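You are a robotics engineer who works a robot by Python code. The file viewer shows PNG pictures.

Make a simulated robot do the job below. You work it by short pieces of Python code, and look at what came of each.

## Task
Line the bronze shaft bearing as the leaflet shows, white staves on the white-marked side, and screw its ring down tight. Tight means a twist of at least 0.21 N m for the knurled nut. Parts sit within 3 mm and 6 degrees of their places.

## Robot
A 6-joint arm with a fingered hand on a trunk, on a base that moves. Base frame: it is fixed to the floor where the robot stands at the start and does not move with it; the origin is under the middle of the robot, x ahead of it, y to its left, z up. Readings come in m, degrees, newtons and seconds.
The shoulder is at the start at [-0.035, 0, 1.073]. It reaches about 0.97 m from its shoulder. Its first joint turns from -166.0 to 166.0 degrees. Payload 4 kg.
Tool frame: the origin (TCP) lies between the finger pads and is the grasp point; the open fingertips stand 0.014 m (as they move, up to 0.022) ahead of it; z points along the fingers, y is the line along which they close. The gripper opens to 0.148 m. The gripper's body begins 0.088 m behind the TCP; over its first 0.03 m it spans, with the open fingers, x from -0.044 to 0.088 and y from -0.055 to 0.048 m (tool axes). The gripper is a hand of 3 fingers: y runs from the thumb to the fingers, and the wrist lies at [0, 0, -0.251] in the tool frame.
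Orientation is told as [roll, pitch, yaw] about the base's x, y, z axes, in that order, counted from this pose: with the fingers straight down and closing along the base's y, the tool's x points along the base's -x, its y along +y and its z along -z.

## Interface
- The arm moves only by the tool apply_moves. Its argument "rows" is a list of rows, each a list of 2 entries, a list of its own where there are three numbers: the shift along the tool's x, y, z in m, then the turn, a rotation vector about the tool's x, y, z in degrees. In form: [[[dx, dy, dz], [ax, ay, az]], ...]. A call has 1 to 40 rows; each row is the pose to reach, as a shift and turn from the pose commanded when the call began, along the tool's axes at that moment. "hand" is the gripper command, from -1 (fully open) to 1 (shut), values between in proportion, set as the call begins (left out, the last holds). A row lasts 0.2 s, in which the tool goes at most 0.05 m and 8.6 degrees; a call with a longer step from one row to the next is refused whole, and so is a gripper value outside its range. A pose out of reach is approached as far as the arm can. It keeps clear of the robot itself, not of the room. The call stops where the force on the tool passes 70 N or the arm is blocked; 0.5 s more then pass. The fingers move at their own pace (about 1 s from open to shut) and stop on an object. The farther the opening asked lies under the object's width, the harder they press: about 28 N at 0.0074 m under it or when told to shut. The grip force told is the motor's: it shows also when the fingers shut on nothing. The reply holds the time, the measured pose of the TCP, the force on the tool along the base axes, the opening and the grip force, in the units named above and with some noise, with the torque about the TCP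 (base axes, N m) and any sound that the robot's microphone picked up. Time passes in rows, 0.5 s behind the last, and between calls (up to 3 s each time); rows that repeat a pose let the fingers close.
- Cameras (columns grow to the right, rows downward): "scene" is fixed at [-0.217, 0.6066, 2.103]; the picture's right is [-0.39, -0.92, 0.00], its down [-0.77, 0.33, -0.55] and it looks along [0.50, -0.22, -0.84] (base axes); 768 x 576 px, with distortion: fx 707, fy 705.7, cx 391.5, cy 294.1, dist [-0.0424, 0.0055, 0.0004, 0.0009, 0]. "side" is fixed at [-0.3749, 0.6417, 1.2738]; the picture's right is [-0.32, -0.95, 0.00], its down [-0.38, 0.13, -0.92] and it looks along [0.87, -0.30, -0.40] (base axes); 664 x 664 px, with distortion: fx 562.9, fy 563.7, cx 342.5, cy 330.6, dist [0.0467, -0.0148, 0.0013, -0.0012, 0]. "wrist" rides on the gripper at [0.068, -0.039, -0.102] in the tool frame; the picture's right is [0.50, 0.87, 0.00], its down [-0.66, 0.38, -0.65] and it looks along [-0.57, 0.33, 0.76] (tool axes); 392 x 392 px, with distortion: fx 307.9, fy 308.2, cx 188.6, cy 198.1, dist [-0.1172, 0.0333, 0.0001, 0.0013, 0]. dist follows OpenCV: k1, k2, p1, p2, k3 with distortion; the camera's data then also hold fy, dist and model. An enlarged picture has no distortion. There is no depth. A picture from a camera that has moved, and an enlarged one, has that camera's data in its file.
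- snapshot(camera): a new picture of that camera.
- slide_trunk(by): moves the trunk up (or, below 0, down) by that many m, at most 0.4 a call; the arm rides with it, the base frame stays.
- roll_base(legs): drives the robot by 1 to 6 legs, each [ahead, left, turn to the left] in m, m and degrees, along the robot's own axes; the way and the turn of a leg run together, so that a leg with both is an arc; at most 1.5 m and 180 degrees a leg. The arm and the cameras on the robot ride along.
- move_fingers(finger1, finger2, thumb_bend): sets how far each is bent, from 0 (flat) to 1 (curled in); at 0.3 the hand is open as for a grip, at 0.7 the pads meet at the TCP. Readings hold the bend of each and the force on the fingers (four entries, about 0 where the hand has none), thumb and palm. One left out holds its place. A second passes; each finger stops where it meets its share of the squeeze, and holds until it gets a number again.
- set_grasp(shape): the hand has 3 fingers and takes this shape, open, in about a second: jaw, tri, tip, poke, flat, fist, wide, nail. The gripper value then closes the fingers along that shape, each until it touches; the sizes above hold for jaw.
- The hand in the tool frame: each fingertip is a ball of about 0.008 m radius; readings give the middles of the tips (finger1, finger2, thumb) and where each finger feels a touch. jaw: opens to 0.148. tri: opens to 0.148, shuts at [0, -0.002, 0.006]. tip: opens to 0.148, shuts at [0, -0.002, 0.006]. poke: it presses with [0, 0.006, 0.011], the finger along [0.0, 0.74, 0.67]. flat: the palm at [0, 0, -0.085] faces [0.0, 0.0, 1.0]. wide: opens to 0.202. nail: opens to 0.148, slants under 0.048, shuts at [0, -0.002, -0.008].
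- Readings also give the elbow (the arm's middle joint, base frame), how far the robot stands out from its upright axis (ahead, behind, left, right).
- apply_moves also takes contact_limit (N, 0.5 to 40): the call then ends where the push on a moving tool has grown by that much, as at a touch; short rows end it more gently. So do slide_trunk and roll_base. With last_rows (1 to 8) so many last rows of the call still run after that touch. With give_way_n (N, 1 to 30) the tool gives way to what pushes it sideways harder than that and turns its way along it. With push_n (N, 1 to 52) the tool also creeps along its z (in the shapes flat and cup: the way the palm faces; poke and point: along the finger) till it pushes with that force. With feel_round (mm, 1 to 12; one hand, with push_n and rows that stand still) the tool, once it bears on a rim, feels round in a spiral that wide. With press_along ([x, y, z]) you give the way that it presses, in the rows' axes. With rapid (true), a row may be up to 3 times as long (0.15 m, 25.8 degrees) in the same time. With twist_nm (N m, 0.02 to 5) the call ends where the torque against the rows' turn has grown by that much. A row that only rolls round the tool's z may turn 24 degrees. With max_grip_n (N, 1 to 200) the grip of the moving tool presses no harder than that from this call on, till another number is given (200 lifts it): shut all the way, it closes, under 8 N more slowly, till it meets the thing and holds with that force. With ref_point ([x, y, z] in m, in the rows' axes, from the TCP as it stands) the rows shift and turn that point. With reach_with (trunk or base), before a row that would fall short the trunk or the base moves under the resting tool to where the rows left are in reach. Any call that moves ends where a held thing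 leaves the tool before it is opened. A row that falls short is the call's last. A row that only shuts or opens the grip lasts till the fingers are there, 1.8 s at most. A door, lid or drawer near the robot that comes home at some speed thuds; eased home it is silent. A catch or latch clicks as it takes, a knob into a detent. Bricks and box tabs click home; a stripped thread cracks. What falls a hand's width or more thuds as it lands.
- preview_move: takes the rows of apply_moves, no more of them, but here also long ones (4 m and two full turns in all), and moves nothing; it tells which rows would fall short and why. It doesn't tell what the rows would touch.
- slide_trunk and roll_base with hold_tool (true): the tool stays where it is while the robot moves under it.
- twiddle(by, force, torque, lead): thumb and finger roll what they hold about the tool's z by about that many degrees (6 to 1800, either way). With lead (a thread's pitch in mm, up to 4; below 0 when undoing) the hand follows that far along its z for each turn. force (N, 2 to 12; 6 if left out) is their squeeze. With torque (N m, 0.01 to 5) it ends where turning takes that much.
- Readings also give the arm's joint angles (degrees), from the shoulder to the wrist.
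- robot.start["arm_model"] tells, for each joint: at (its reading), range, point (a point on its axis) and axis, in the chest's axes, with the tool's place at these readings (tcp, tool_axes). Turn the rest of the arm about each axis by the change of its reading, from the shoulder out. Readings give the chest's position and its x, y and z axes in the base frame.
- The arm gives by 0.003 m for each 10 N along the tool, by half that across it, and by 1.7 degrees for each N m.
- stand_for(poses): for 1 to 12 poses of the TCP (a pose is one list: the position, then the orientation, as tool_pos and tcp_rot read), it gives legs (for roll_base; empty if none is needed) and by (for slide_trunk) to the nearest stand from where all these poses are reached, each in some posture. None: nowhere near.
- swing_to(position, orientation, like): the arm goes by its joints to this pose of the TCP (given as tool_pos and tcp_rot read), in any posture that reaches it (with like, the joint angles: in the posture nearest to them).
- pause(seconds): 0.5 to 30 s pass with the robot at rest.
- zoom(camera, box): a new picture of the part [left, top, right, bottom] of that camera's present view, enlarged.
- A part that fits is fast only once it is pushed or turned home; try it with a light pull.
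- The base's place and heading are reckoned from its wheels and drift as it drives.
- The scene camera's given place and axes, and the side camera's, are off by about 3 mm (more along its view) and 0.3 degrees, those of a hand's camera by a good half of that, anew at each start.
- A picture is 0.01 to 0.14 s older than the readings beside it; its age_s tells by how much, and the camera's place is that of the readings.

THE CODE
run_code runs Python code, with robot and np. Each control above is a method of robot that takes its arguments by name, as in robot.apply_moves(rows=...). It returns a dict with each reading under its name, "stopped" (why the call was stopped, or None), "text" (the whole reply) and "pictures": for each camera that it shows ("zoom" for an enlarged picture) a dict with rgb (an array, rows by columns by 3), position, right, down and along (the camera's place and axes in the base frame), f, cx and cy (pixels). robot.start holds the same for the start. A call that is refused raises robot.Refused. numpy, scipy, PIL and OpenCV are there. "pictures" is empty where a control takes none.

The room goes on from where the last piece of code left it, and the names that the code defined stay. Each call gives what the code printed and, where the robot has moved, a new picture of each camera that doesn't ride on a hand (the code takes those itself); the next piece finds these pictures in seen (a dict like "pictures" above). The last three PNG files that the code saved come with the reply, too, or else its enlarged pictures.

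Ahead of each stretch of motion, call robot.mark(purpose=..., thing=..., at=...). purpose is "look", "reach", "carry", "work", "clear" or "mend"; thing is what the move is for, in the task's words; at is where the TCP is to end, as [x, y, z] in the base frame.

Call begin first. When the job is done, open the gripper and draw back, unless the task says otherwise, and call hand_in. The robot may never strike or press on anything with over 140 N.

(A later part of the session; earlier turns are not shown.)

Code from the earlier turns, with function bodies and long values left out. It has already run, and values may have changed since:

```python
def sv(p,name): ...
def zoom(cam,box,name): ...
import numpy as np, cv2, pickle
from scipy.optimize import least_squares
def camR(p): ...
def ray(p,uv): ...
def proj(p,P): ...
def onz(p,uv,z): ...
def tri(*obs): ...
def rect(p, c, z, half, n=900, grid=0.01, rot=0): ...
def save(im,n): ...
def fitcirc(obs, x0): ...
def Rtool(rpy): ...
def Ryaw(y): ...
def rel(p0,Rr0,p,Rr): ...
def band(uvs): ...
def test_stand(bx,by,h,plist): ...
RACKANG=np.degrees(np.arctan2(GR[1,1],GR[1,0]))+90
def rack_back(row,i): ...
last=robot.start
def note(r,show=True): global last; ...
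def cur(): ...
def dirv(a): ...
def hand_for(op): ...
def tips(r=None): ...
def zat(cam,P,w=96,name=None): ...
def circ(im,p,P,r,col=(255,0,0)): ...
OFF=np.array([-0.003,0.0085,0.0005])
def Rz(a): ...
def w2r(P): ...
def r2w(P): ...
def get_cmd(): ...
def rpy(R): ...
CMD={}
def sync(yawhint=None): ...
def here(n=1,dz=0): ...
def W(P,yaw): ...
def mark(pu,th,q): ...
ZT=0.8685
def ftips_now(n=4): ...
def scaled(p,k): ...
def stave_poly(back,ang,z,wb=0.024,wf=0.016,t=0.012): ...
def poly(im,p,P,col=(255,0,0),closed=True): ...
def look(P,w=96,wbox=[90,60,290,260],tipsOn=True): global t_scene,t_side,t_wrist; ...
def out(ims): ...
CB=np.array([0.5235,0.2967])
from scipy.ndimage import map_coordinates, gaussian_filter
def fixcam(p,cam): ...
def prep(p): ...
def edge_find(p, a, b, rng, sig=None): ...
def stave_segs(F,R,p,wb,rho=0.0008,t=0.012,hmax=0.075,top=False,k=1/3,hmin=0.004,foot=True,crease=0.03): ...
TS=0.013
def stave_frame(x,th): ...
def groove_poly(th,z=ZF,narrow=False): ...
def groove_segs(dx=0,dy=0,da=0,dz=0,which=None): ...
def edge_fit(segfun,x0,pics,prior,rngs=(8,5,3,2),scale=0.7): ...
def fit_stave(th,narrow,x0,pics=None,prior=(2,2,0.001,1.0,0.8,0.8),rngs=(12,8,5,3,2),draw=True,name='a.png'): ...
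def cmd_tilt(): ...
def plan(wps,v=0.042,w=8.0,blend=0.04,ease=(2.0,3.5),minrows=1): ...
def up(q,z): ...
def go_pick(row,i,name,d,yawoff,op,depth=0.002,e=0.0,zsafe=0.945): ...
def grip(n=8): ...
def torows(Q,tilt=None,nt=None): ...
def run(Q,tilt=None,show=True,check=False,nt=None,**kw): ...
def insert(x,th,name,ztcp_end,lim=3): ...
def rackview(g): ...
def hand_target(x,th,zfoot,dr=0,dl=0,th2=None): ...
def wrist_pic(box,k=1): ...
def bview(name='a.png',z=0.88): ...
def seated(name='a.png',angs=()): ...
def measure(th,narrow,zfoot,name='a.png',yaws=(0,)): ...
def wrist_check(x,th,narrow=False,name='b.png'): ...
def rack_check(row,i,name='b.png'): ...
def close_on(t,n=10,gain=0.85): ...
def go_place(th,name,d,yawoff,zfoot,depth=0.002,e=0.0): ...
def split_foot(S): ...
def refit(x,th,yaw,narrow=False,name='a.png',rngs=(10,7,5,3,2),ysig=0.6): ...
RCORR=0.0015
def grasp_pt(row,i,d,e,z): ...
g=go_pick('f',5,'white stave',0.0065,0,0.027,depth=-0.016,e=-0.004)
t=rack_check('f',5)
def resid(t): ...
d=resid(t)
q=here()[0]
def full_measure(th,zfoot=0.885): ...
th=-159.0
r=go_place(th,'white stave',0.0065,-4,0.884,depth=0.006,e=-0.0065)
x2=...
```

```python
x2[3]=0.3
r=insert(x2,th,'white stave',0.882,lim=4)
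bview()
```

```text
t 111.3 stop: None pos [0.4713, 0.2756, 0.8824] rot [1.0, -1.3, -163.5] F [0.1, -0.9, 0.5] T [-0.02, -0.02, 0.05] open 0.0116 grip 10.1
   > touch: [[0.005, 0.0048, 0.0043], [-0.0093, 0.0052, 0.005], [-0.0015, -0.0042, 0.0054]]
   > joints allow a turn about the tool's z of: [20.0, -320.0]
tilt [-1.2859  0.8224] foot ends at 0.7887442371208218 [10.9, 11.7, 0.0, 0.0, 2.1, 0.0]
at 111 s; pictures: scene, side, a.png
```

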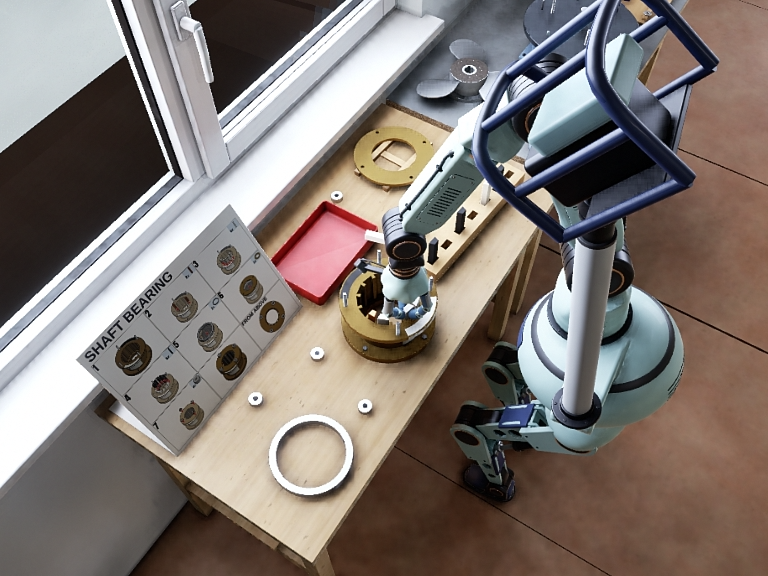

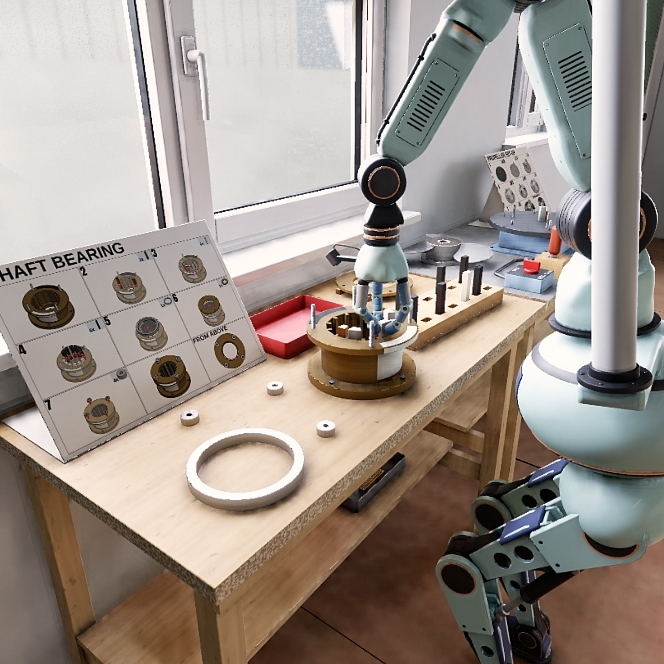

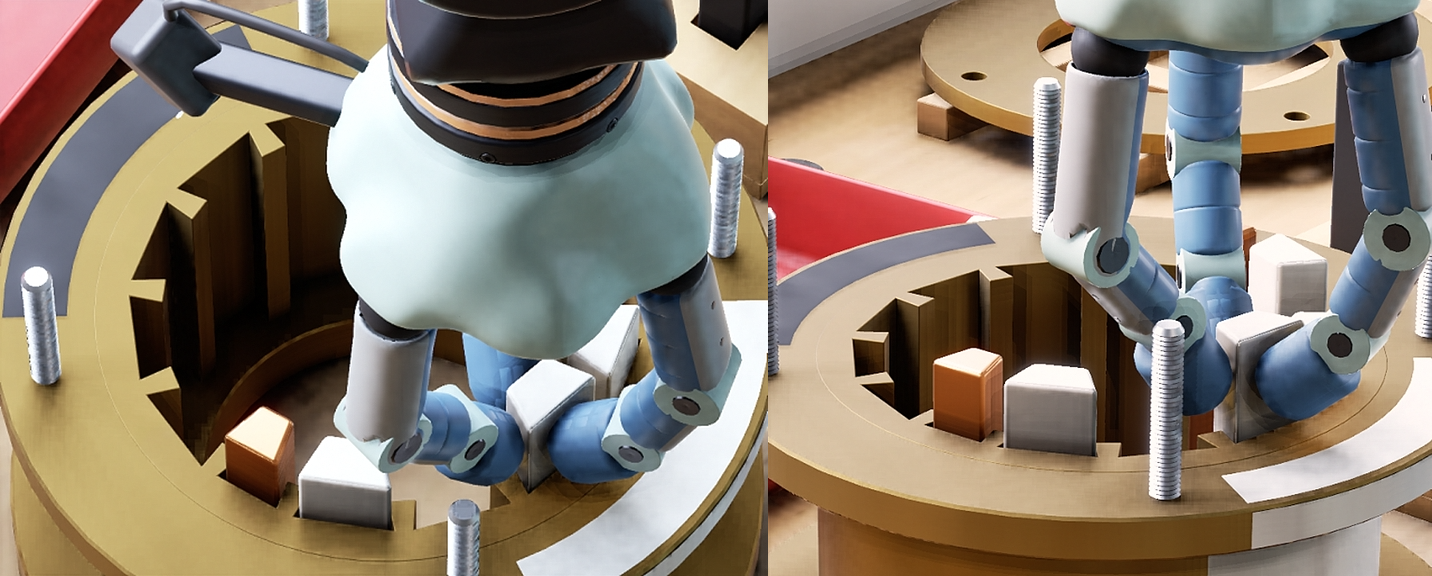

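```python
g=go_pick('n',4,'white stave',0.0065,-180,0.031,depth=0.007,e=0.0058)
t=rack_check('n',4);d=resid(t);print(d)
if np.linalg.norm(d[:2])<3:
    r=close_on(d); sv(wrist_pic([110,90,270,250]),'c.png')
seated(angs=[-79,-132.3,147.65,-159])
```

```text
t 115.2 stop: None pos [0.7229, -0.0452, 0.86] rot [0.0, -0.2, -150.5] F [-0.6, 0.7, 0.4] T [-0.02, 0.0, 0.01] open 0.0305 grip 0.0
   > joints allow a turn about the tool's z of: [120.0, -220.0]
18 rows; aim [   0.7236   -0.0448    0.861  -150.5382] [[0.0193, 0.0107, 0.0061], [-0.0199, 0.0113, 0.0066], [-0.0007, -0.023, 0.0058]]
wrist sees the stave shifted (tool frame, mm) [-0.212   0.7254] yaw 0.5 (6, 0.37)
[-1.712   0.7332  0.    ]
t 116.7 stop: None pos [0.7221, -0.0455, 0.8605] rot [0.1, -0.2, -150.6] F [-0.1, -0.6, 0.3] T [0.01, -0.01, 0.0] open 0.0101 grip 10.4
   > mean force: [0.02, 0.01, 0.07]
   > touch: [[0.0059, 0.0053, 0.0064], [-0.0077, 0.0057, 0.0054], [0.0021, -0.0032, 0.0054]]
   > joints allow a turn about the tool's z of: [120.0, -220.0]
[[0.0121, 0.0051, 0.0058], [-0.0131, 0.0053, 0.0043], [-0.0001, -0.009, 0.0047]] [8.0, 7.4, 0.1, 0.0, 4.8, 0.0]
at 117 s; pictures: scene, side, b.png, c.png, a.png
```

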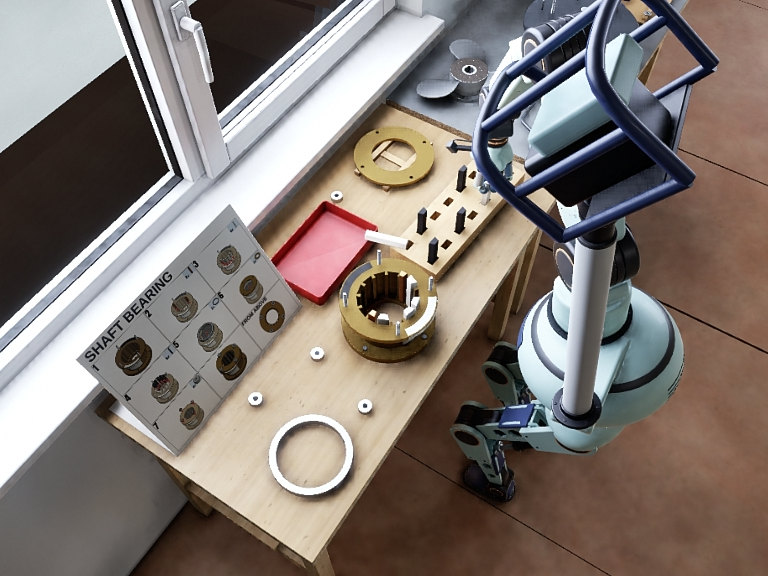

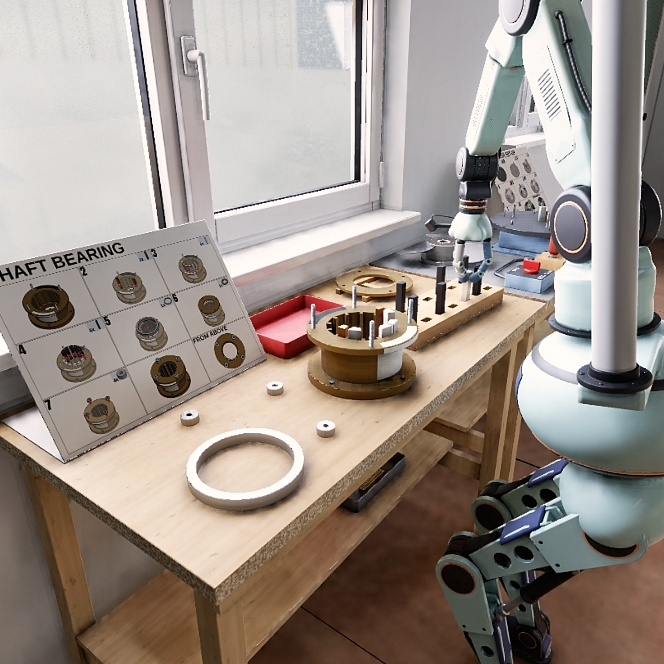

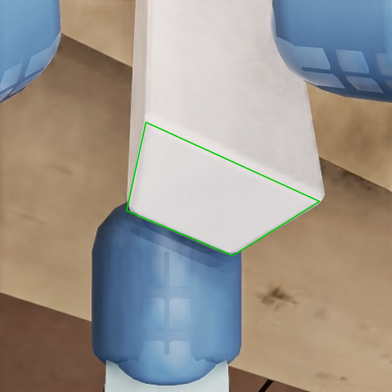

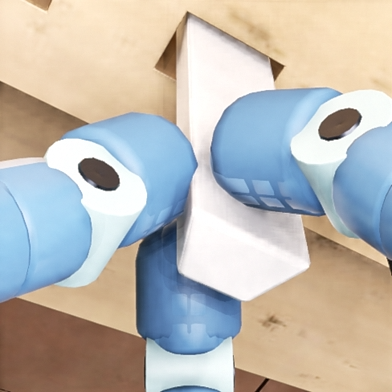

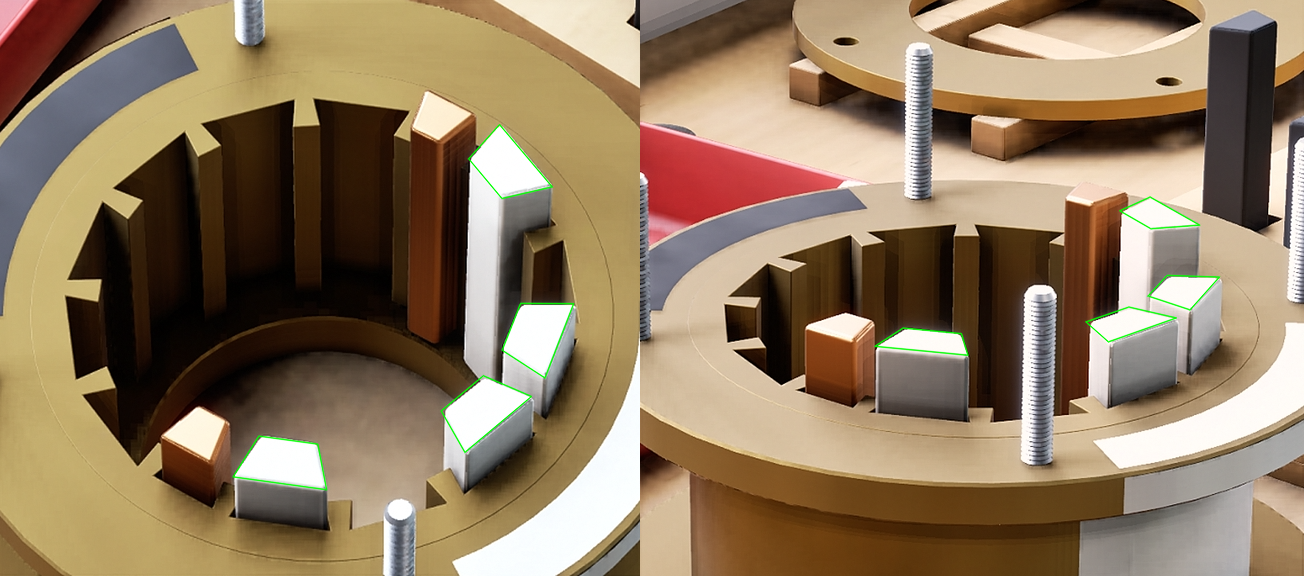

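```python
th=254.35
r=go_place(th,'white stave',0.0065,-178.5,0.885,depth=0.008,e=0.007)
if not r['stopped']: x2=full_measure(th,0.886)
```

```text
t 124.1 stop: None pos [0.5163, 0.2303, 0.9756] rot [-0.1, -0.2, 75.4] F [0.4, 0.1, -0.1] T [-0.01, 0.03, 0.05] open 0.0109 grip 9.3
   > touch: [[0.0056, 0.005, 0.0045], [-0.008, 0.0062, 0.0046], [0.0013, -0.0021, 0.0034]]
   > joints allow a turn about the tool's z of: [280.0, -60.0]
35 rows; aim [ 0.5169  0.2308  0.9765 75.55  ] [[0.012, 0.0055, 0.0041], [-0.0131, 0.0053, 0.0043], [-0.0006, -0.0082, 0.0041]] [11.5, 10.4, 0.0, 0.1, 1.8, 0.0]
stave: foot r -0.85 l 5.64 z 0.8857 yaw -0.5 top r 0.01 l -2.55 (37, 0.17)
wrist: shift [-0.1053 -0.8519] yaw 2.4 inset -0.14 (12, 0.45)
refit: foot r -1.09 l 4.55 z 0.8871 yaw 0.7 top r -0.21 l -3.46 glare -0.15 (45, 0.27) foot edges met ['8/8', '3/8']
at 124 s; pictures: scene, side, b.png, a.png
```

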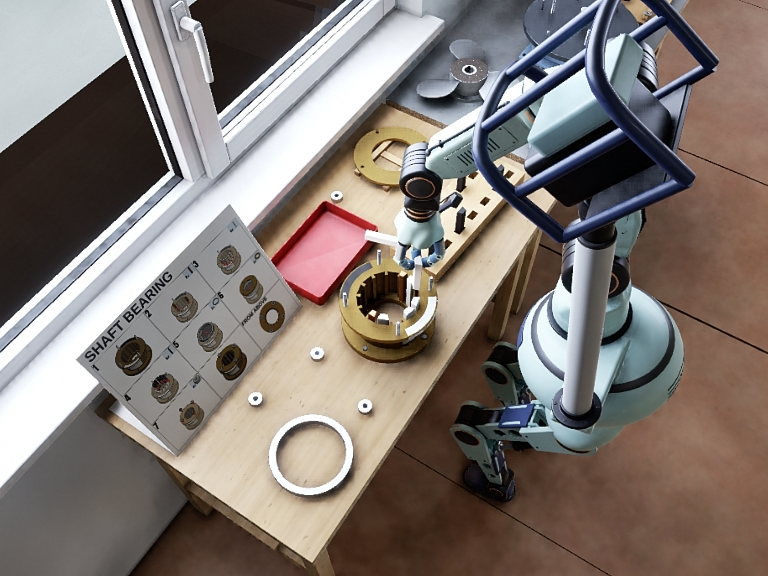

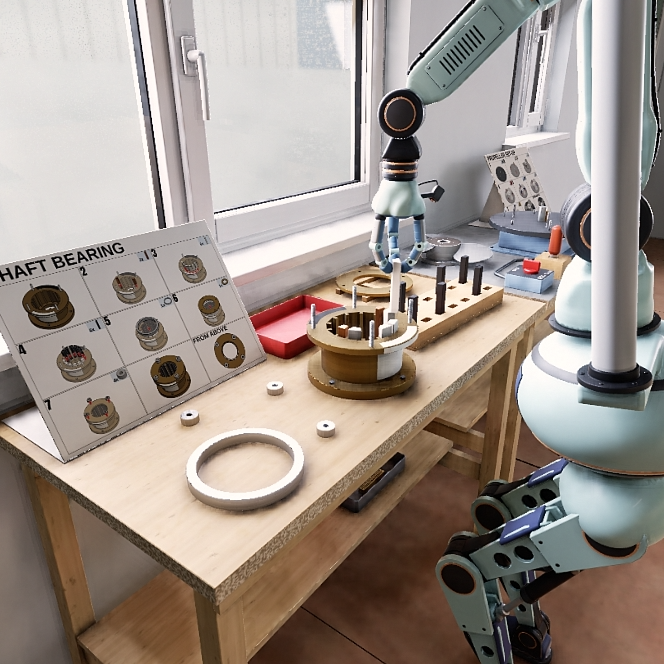

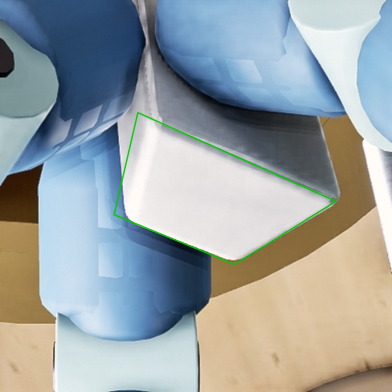

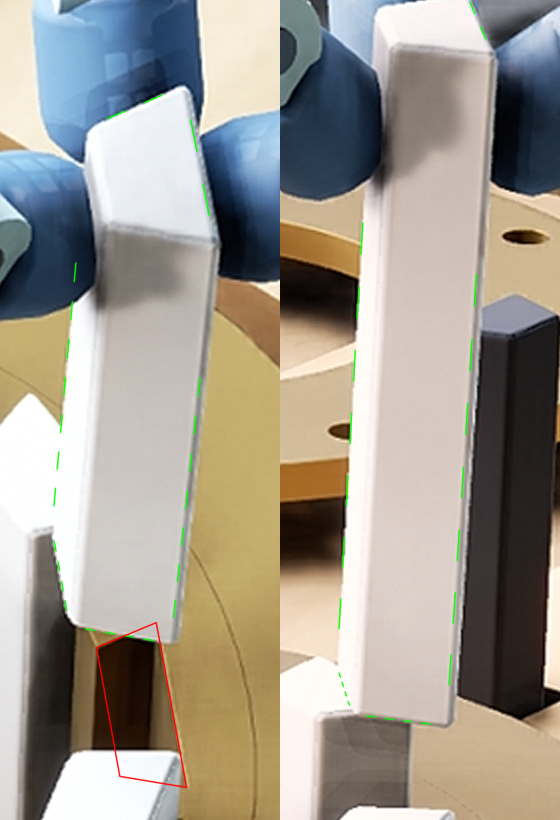

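```python
def edge_outer(p,a,b,rng,sign,thr=0.3):
    g=prep(p);t=b-a;L=np.linalg.norm(t);Hh,Ww=g[0].shape
    if L<2 or min(a.min(),b.min())<rng+2 or max(a[0],b[0])>Ww-rng-3 or max(a[1],b[1])>Hh-rng-3: return None
    t=t/L;n=np.array([t[1],-t[0]]);n=n*np.sign(n@sign); s=np.linspace(0,L,max(3,int(L)));o=np.arange(-rng-1,rng+1.01,0.5)
    P=a+s[:,None,None]*t+o[None,:,None]*n
    V=np.stack([map_coordinates(c,[P[...,1],P[...,0]],order=1) for c in g],-1)
    Dv=np.linalg.norm((V[:,2:]-V[:,:-2]).mean(0),axis=-1);o=o[1:-1]
    pk=[i for i in range(1,len(o)-1) if Dv[i]>=Dv[i-1] and Dv[i]>=Dv[i+1] and Dv[i]>max(3.5,thr*Dv.max())]
    if not pk: return None
    i=pk[-1]; den=Dv[i-1]-2*Dv[i]+Dv[i+1]; d=o[i]+(0.25*(Dv[i-1]-Dv[i+1])/den if den<0 else 0)
    return (a+b)/2+d*n,n,Dv[i]
def edge_fit2(segfun,outfun,x0,pics,prior,rngs,scale=0.7):
    x=np.array(x0,float);x0=x.copy();prior=np.array(prior,float)
    for rng in rngs:
        M=[]
        for k,p in enumerate(pics):
            m=[];O=outfun(x,k)
            for j,(a,b) in enumerate(segfun(x,k)):
                e=edge_outer(p,a.copy(),b.copy(),rng,O[j])
                if e: m.append((j,*e))
            M.append(m)
        c=max(scale,rng/4)
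        def raw(y):
            o=[]
            for k,m in enumerate(M):
                if not m: continue
                S=segfun(x0+y*prior,k).mean(1); J=[e[0] for e in m]
                o+=list(((S[J]-np.array([e[1] for e in m]))*np.array([e[2] for e in m])).sum(1)*np.minimum(1,np.array([e[3] for e in m])/10)**.5)
            return np.array(o)
        def res(y):
            o=raw(y); return np.r_[np.sign(o)*c*np.sqrt(np.log1p((o/c)**2)),y*0.7]
        r=least_squares(res,(x-x0)/prior); x=x0+r.x*prior
    f=raw(r.x)
    return x,M,(len(f),round(float(np.median(np.abs(f))),2))
def refit(x,th,yaw,narrow=False,name='a.png',rngs=(8,6,5,4,3),ysig=0.6,gl=0.2):
    wb=0.016 if narrow else 0.024; k_=0.24 if narrow else 0.34
    pics=[fixcam(zat(c,np.r_[CB+0.06*dirv(th),x[2]+0.04],w),c) for c,w in (('scene',96),('side',100))]
    x0=np.r_[x[:6],gl];x0[3]=yaw; F0,R0_=stave_frame(x0,th);loc=[];dl=[]
    for p in pics:
        a=(stave_segs(F0,R0_,p,wb,0.0007,TS,0.07,True,k=k_,crease=0)[0]-F0)@R0_
        m=0.0002; b=(stave_segs(F0,R0_,p,wb+2*m*(k_+np.hypot(1,k_)),0.0007+m,TS+2*m,0.07,True,k=k_,crease=0)[0]-F0)@R0_
        b[...,2]+=np.where(a[...,2]<0.002,-m,np.where(a[...,2]>0.09,m,0))
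        A=[];B=[]
        for (a0,a1),(b0,b1) in zip(a,b):
            n=max(1,int(round(np.linalg.norm(a1-a0)/0.003))) if max(a0[2],a1[2])<0.002 else 1
            for i in range(n): A.append([a0+(a1-a0)*i/n,a0+(a1-a0)*(i+1)/n]);B.append([b0+(b1-b0)*i/n,b0+(b1-b0)*(i+1)/n])
        loc.append(np.array(A));dl.append((np.array(B)-np.array(A))/0.2)
    def sf(x,k):
        F,R=stave_frame(x,th); return proj(pics[k],(loc[k]+x[6]*dl[k])@R.T+F)
    def of(x,k): return (sf(x+np.r_[np.zeros(6),0.5],k)-sf(x,k)).mean(1)
    xx,M,inf=edge_fit2(sf,of,x0,pics,(3,3,0.003,ysig,2,2,0.1),rngs)
    ims=[];fe=[]
    for k,p in enumerate(pics):
        S=sf(xx,k);isf=loc[k][:,:,2].max(1)<0.002
        fe.append('%d/%d'%(sum(1 for j,pt,n,_ in M[k] if isf[j] and abs((S[j].mean(0)-pt)@n)<0.9),isf.sum()))
        q=scaled({a:b for a,b in p.items() if a!='_g'},2);im=q['rgb']
        for a,b in S:
            a=(a+.5)*2-.5;b=(b+.5)*2-.5;m=(a+b)/2;a=m+(a-m)*.5;b=m+(b-m)*.5
            cv2.line(im,tuple(np.round(a*16).astype(int)),tuple(np.round(b*16).astype(int)),(0,255,0),1,cv2.LINE_AA,4)
        poly(im,q,groove_poly(th,narrow=narrow),(255,0,0))
        u,v=proj(q,np.r_[CB+0.06*dirv(th),xx[2]+0.043]).astype(int)
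        crop=np.zeros((820,280,3),np.uint8);c=im[max(0,v-410):v+410,max(0,u-140):u+140];crop[:c.shape[0],:c.shape[1]]=c;ims.append(crop)
    save(np.hstack(ims),name)
    print('refit: foot r %.2f l %.2f z %.4f yaw %.1f top r %.2f l %.2f glare %.2f'%tuple(xx),inf,'foot edges met',fe); return xx[:6]
x3=refit(x2,th,1.5,ysig=1.2)
```

```text
refit: foot r -0.49 l 4.58 z 0.8873 yaw 1.5 top r 0.01 l -4.09 glare 0.23 (43, 0.32) foot edges met ['4/8', '3/8']
at 124 s; pictures: a.png
```

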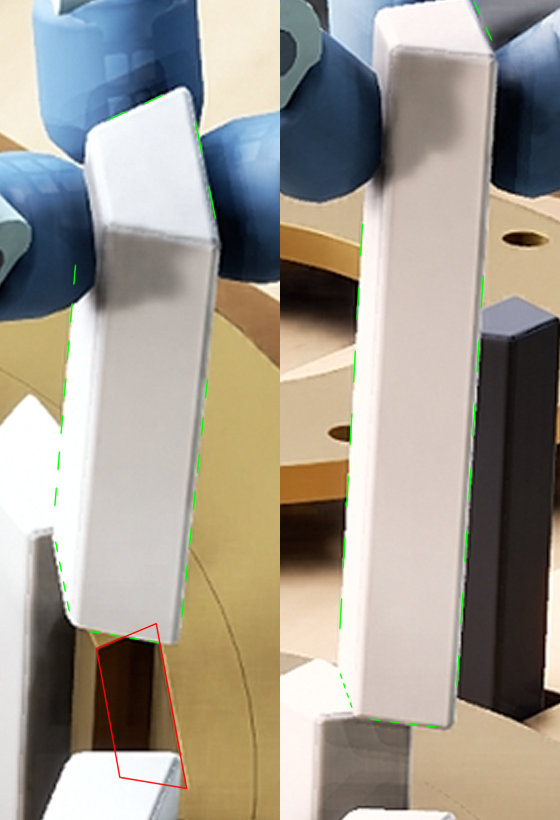

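```python
x3[1]+=0.2;x3[2]-=0.0003
q,tilt=hand_target(x3,th,0.8795);print(q,tilt)
mark('carry','white stave',q)
Q=plan([q],v=0.004,minrows=5,ease=(1,2.5))
r=run(Q,tilt=tilt,nt=3)
x4=refit(np.array([0,0,0.8795,0,0,0]),th,0.0,ysig=1.0,rngs=(10,8,6,4,3))
sv(scaled(wrist_pic([130,50,250,170]),2),'b.png')
```

```text
[ 0.5198  0.2296  0.9685 74.0864] [1.2466 4.9184]
t 125.2 stop: None pos [0.5208, 0.2283, 0.9681] rot [4.9, 0.0, 74.2] F [0.8, -0.1, -0.1] T [0.04, -0.01, 0.03] open 0.011 grip 10.5
   > touch: [[0.0072, 0.0051, 0.0051], [-0.0062, 0.0056, 0.0044], [0.002, -0.0018, 0.0038]]
   > joints allow a turn about the tool's z of: [280.0, -50.0]
refit: foot r 0.05 l 0.75 z 0.8803 yaw -0.4 top r 1.26 l 0.27 glare 0.33 (49, 0.32) foot edges met ['8/8', '6/8']
at 125 s; pictures: scene, side, a.png, b.png
```

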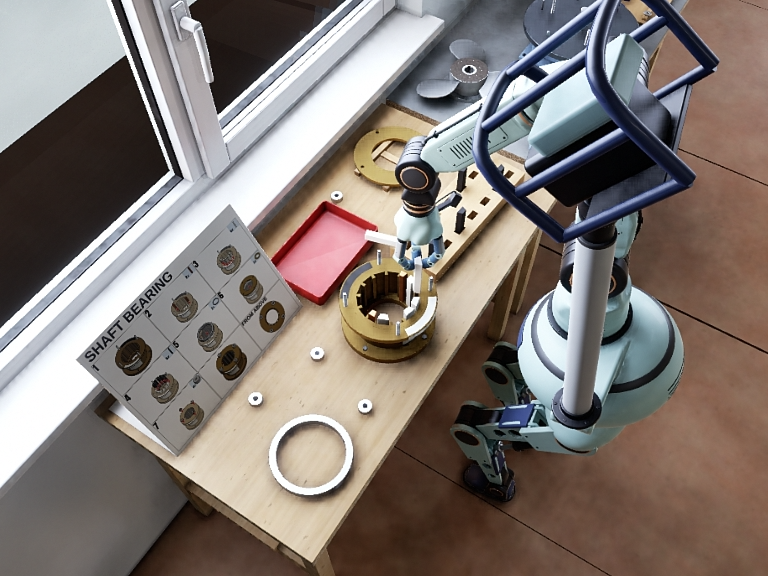

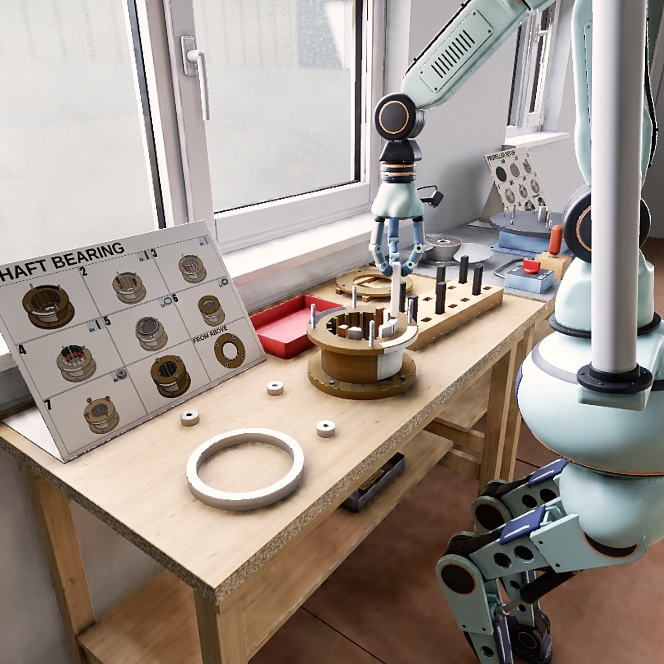

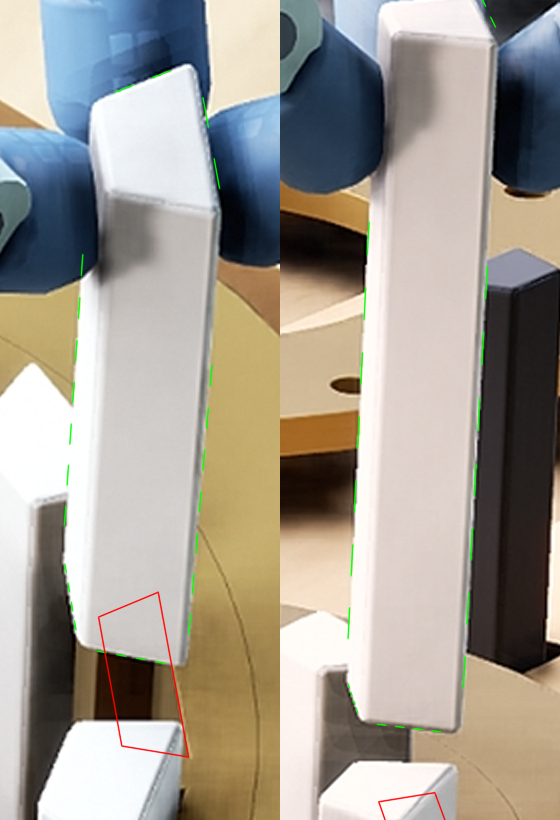

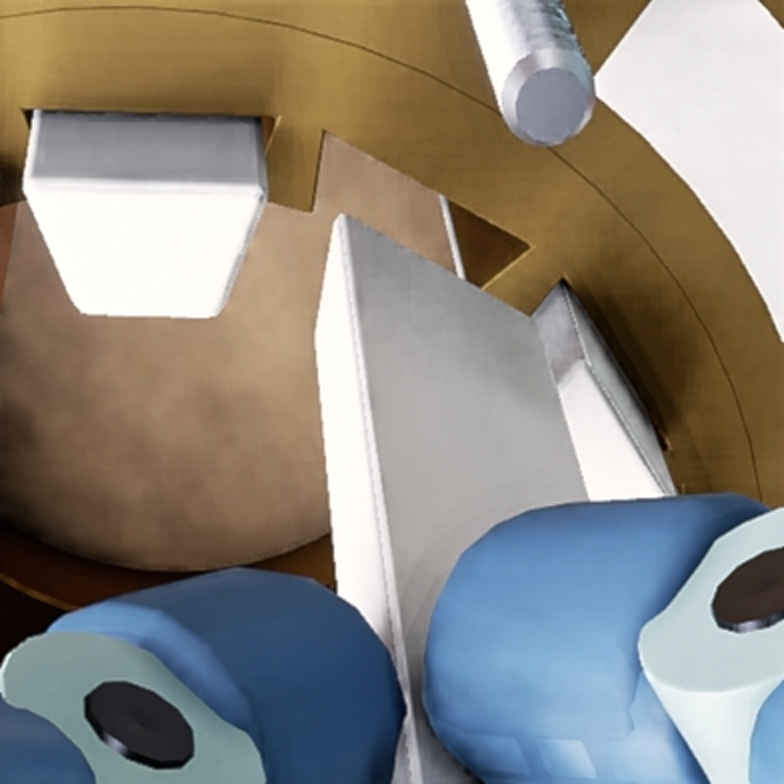

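```python
x4[1]=0.6;x4[3]=-0.1
r=insert(x4,th,'white stave',0.900,lim=4)
bview()
```

```text
t 129.1 stop: None pos [0.5195, 0.2307, 0.8994] rot [5.3, 0.8, 74.0] F [-0.6, 0.7, -0.1] T [0.01, -0.01, 0.01] open 0.0098 grip 9.9
   > touch: [[0.0069, 0.0054, 0.0046], [-0.0066, 0.0055, 0.0055], [0.002, -0.0024, 0.0051]]
   > joints allow a turn about the tool's z of: [290.0, -50.0]
tilt [0.6201 5.2905] foot ends at 0.8113690700802683 [12.0, 11.0, 0.1, 0.0, 2.3, 0.0]
at 129 s; pictures: scene, side, a.png
```

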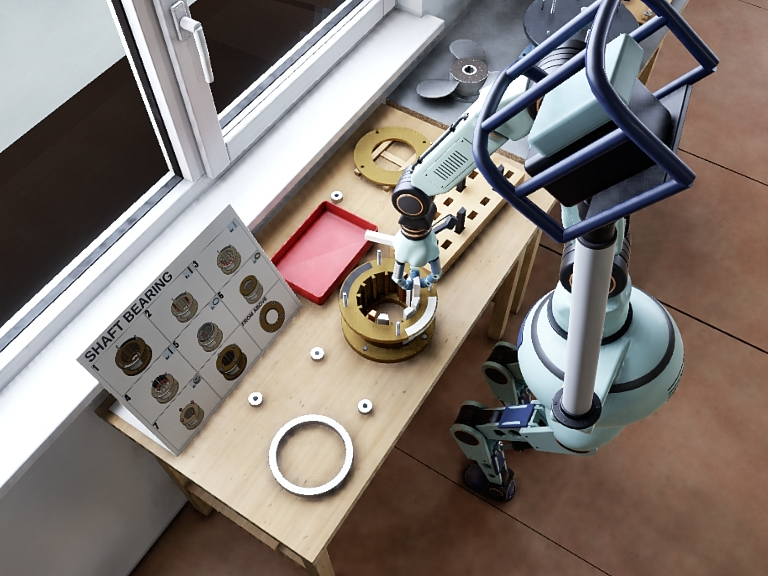

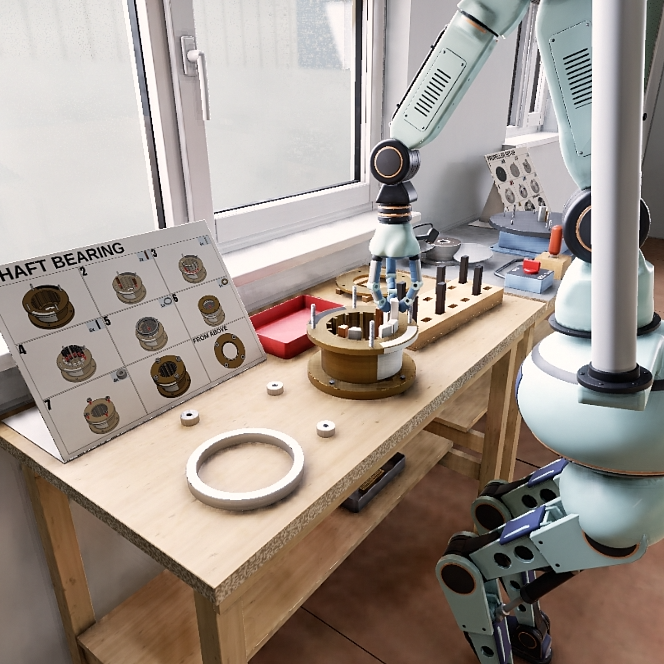

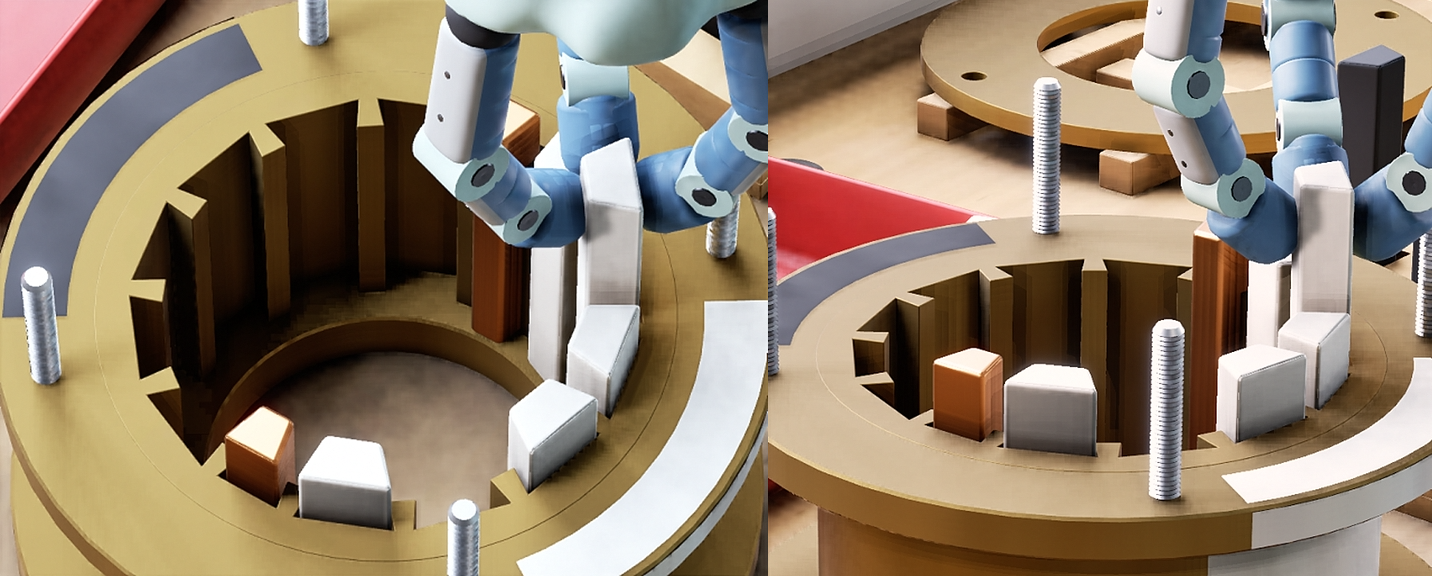

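```python
def rows_from(poses,start=None):
    p,R=start or (CMD['p'],CMD['R']); return [rel(p,R,P,Rr) for P,Rr in poses]
def Rpoint(az,inc,thumb_left=True):
    z=np.r_[dirv(az)*np.cos(np.radians(inc)),-np.sin(np.radians(inc))]; y=np.r_[dirv(az-90),0]*(1 if thumb_left else -1); return np.array([np.cross(y,z),y,z]).T
nv=dirv(RACKANG);lv=dirv(RACKANG+90)
edge=0.5775*nv+(rack_back('n',4)@lv-0.005)*lv;print(edge)
PSI=65
tcp=np.r_[edge-0.022*dirv(PSI),0.8055]
seq=[(w2r([0.7327,0.2014,0.95]),Ryaw(49.4)),(w2r([0.7327,0.2014,0.815]),Ryaw(49.4)),(w2r([0.72,0.1,0.93]),Ryaw(-30)),(w2r([0.68,-0.04,0.93]),Ryaw(-115)),(w2r([0.68,-0.04,0.815]),Ryaw(-115)),(w2r([0.68,-0.06,0.92]),Ryaw(-115)),
 (w2r(tcp+[-0.02,-0.04,0.08]),Rpoint(PSI,50)),(w2r(tcp+[-0.02,-0.04,0.02]),Rpoint(PSI,17)),(w2r(tcp),Rpoint(PSI,17))]
def prev_seq(seq,start=None):
    rows=[];prev=np.zeros(3)
    for r_ in rows_from(seq,start):
        rv=np.array(r_[1]);n=np.linalg.norm(rv)
        if n>1e-6 and np.linalg.norm(rv*(1-360/n)-prev)<np.linalg.norm(rv-prev): rv=rv*(1-360/n)
        prev=rv;rows.append([r_[0],list(map(float,rv))])
    return robot.preview_move(rows=rows)['text'].split('\n')[0]
print(prev_seq(seq))
for yw in (-184,-187,-190,-193):
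    P=w2r(np.r_[CB+0.059*dirv(174.35)-0.006*dirv(264.35),0.98])
    print(yw,prev_seq([(P+[0,0,0.03],Ryaw(-30)),(P+[0,0,0.03],Ryaw(-120)),(P,Ryaw(yw)),(P-[0,0,0.08],Ryaw(yw))])[:150])
```

```text
[ 0.7002 -0.0611]
every row is in reach
-184 every row is in reach
-187 every row is in reach
-190 every row is in reach
-193 would fall short: row 3, 4 (row 3: joint 6 at its end (1 is at the shoulder); short by 0.002 m and 3.0 degrees; no clear posture reaches the last pose
at 129 s; pictures: scene, side
```

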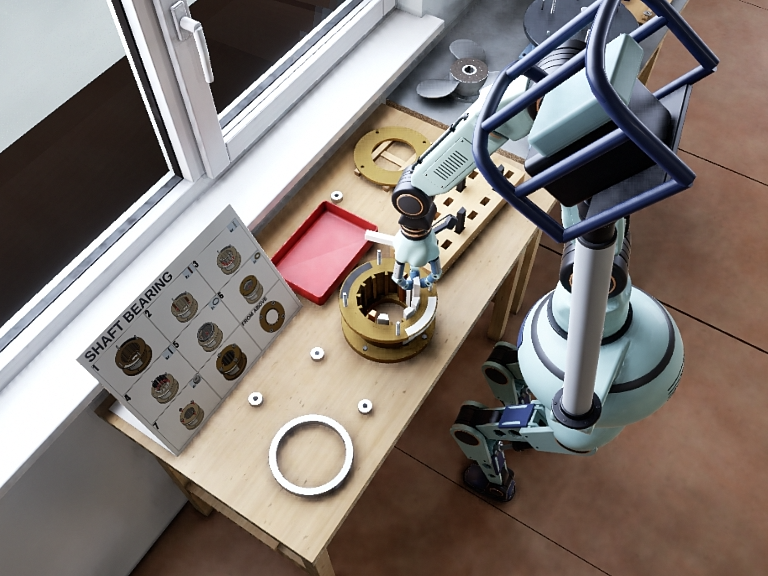

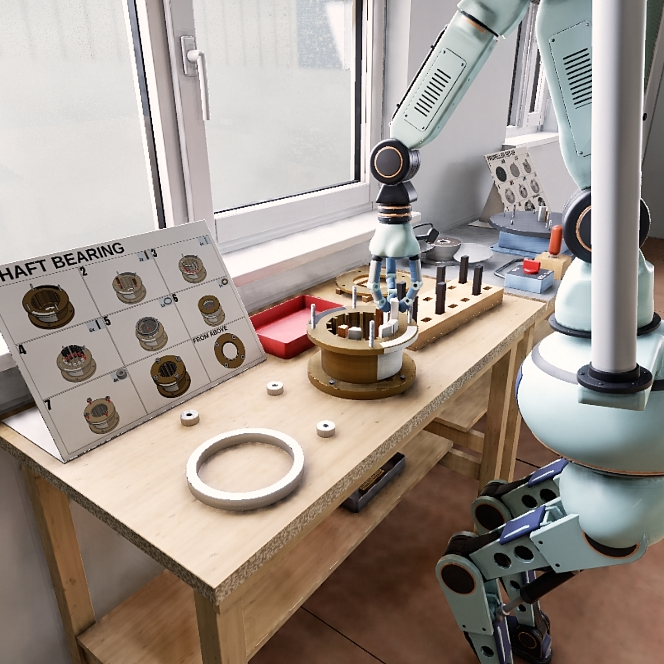

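```python
FA=49.4; FM=np.array([0.70785,0.22265])
FC=FM+0.0326*dirv(FA-90)
q=W(np.r_[FC+0.001*nv,0.845],FA); q0=here()[0]
mark('mend','fallen white stave',q)
Q=plan([up(q0,0.965),up(q,0.965),q],blend=[0.025,0.035],ease=(2.8,4))
r=run(Q,hand=hand_for(0.138),max_grip_n=6,check=True,nt=(3,10));print(q,r['fingertips'],r['bend'])
f_s=fixcam(zat('scene',np.r_[FM,0.81],96,'a.png'),'scene')
f_w=wrist_pic([0,0,392,392],2);sv(f_w,'b.png')
seated('c.png',angs=[-79,-132.3,147.65,-159,-105.65])
```

```text
t 132.2 stop: None pos [0.7359, 0.1935, 0.8455] rot [0.2, 0.0, 49.2] F [-0.3, -0.1, -0.2] T [0.01, 0.0, -0.03] open 0.1378 grip 0.0
   > joints allow a turn about the tool's z of: [280.0, -60.0]
[ 0.7366  0.1934  0.8445 49.1   ] [[0.0679, 0.0382, 0.0058], [-0.0671, 0.0399, 0.006], [-0.0001, -0.0769, 0.0062]] [0.33, 0.33, 0.33]
at 132 s; pictures: scene, side, a.png, b.png, c.png
```

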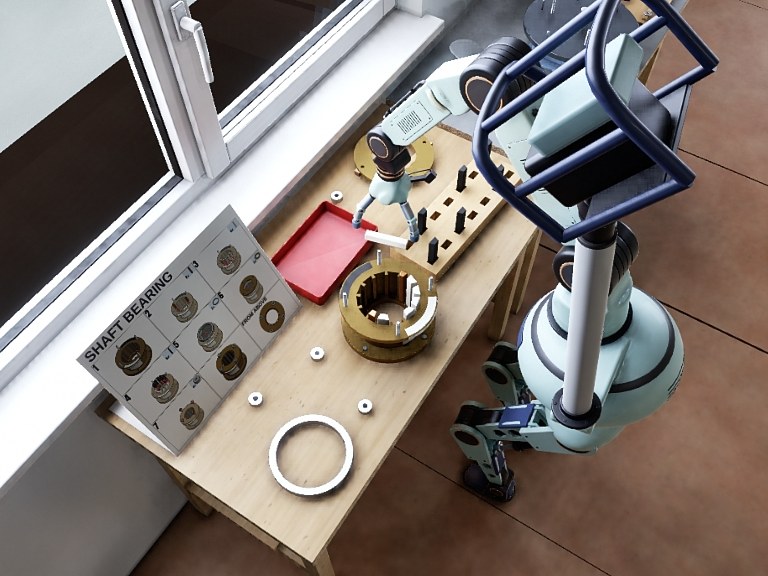

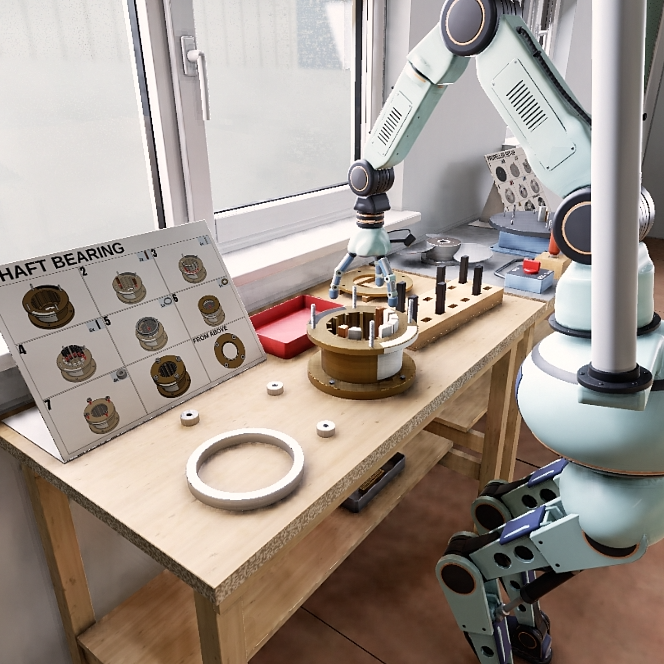

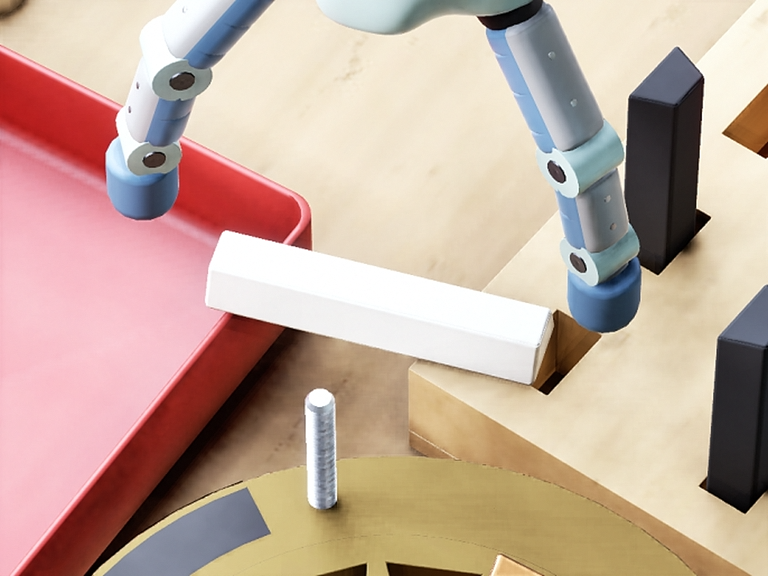

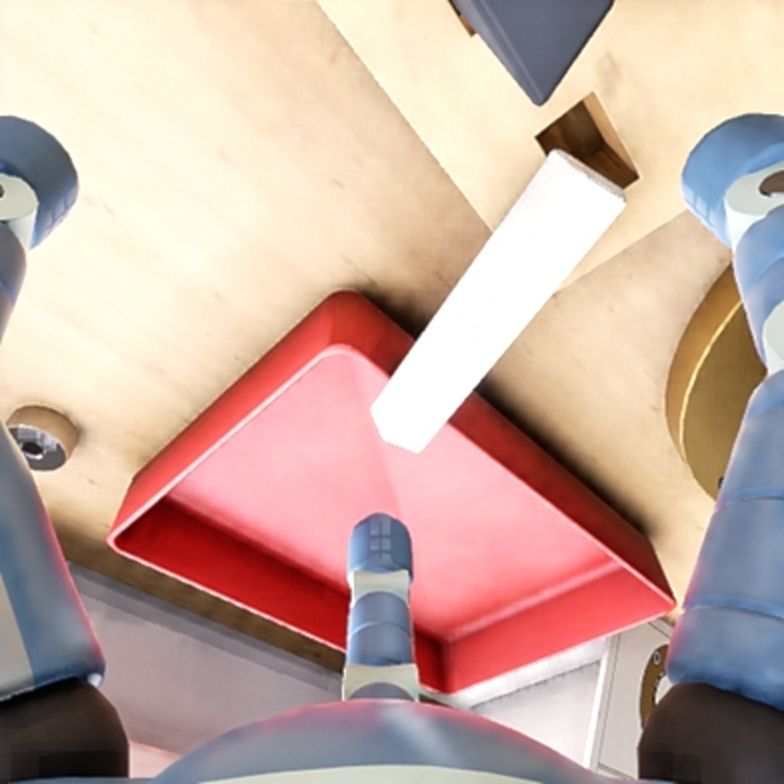

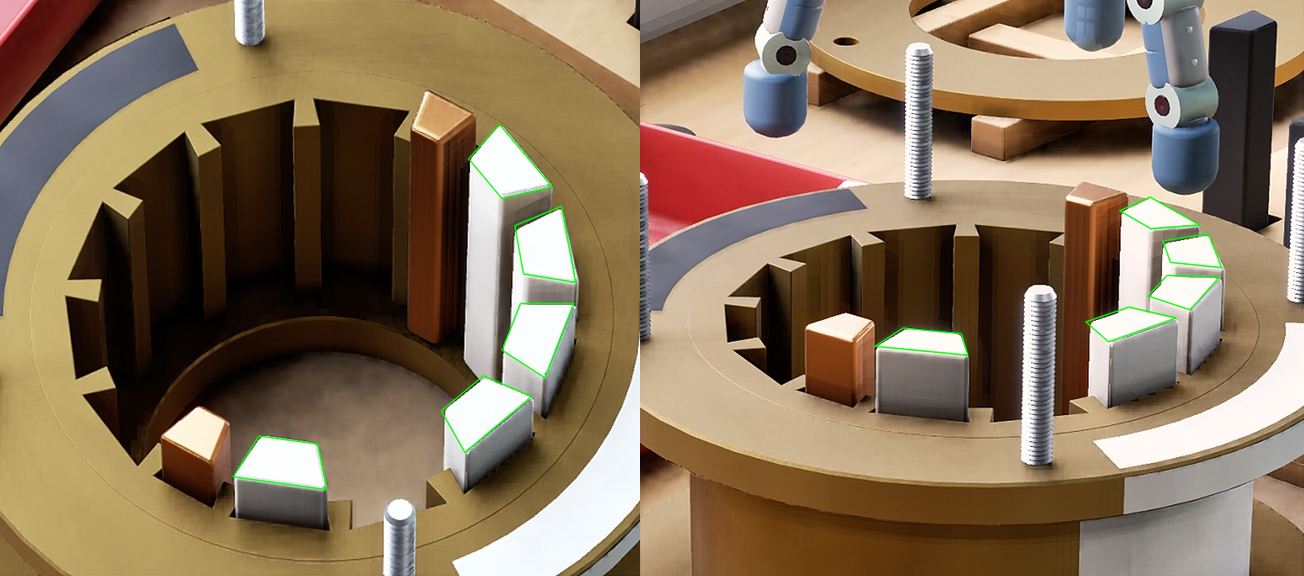

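```python
Hs=[onz(f_s,uv,0.799) for uv in [(601,333),(557,310),(546,394)]]
Hw=[(595,91),(535,137),(639,178)]
def adj(p,y):
    q=dict(p);q['position']=np.array(p['position'])+y;return q
rr=least_squares(lambda y:np.r_[(proj(adj(f_w,y/1e3),np.array(Hs))-Hw).ravel(),(y-[0,0,3])*0.5],[0,0,0]);print('wrist shift',rr.x,rr.fun)
fw=adj(f_w,rr.x/1e3)
print('tray end front right',tri((f_s,(226,231)),(fw,(383,441))))
print('tray end front left',tri((f_s,(208,263)),(fw,(418,452))))
print('tray rim corner',tri((f_s,(307,204)),(fw,(340,346))))
print('rack end front right',tri((f_s,(550,310)),(fw,(554,156))))
f_d=fixcam(zat('side',np.r_[FM,0.84],96),'side')
print('f2 tip',tri((f_s,(142,187)),(f_d,(135,105) )) if False else '')
sv(f_d,'a.png')
T=np.array([r2w(CMD['p']+CMD['R']@t) for t in np.array(last['fingertips'])]);print(T,proj(f_s,T),proj(f_d,T))
```

```text
wrist shift [1.4452 0.442  1.2166] [-3.6158 -0.2748  2.449   0.2459  1.3258  0.0031  0.7226  0.221  -0.8917]
tray end front right (array([0.7428, 0.2568, 0.8154]), np.float64(0.000870438017045981))
tray end front left (array([0.7331, 0.2657, 0.815 ]), np.float64(0.00023644889173043336))
tray rim corner (array([0.7522, 0.227 , 0.8011]), np.float64(0.0002498953881430883))
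rack end front right (array([0.6862, 0.1782, 0.8042]), np.float64(7.380493221350096e-05))
f2 tip 
[[0.6603 0.1752 0.8392]
 [0.7468 0.2788 0.839 ]
 [0.7919 0.152  0.8388]] [[599.4378 298.0142]
 [145.1828 190.9958]
 [488.4352 -51.3089]] [[527.8227 370.2575]
 [124.2952 316.8129]
 [436.4107 232.4782]]
at 132 s; pictures: a.png
```

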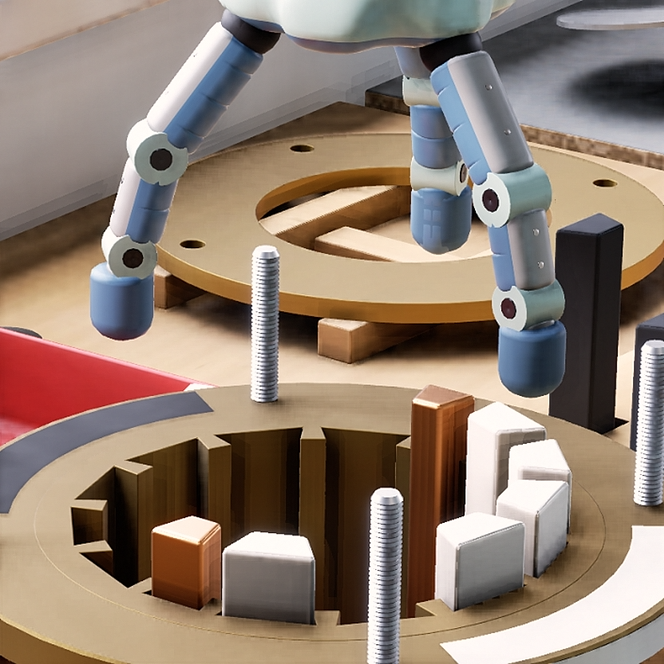

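```python
FA=50.2; FM=np.array([0.7065,0.2231]); FC=FM+0.0326*dirv(FA-90)
q=W(np.r_[FC,0.8148],FA)
mark('mend','fallen white stave',q)
r=run(plan([q],v=0.006,ease=(1,1.5)),contact_limit=3)
if not r['stopped']:
    r=note(robot.move_fingers(finger1=0.45,finger2=0.45)); print(r['fingertips'],r['finger forces'],r['bend'])
f_s=fixcam(zat('scene',np.r_[FM,0.81],96,'a.png'),'scene');sv(wrist_pic([0,0,392,392],2),'b.png')
```

```text
t 134.0 stop: None pos [0.7353, 0.1937, 0.8144] rot [0.3, -0.1, 49.7] F [0.8, 0.2, 0.1] T [0.03, -0.01, -0.03] open 0.1378 grip 0.1
   > joints allow a turn about the tool's z of: [280.0, -60.0]
t 135.3 stop: None pos [0.7352, 0.1936, 0.8145] rot [0.3, -0.1, 49.7] F [-0.6, 0.5, 0.4] T [-0.03, -0.01, 0.01] open 0.1098 grip 0.0
   > mean force: [-0.11, -0.03, -0.32]
[[0.0581, 0.0332, 0.0081], [-0.0577, 0.0334, 0.0079], [-0.0001, -0.0769, 0.0062]] [0.0, 0.1, 0.1, 0.1, 0.1, 0.1] [0.38, 0.38, 0.34]
at 135 s; pictures: scene, side, a.png, b.png
```

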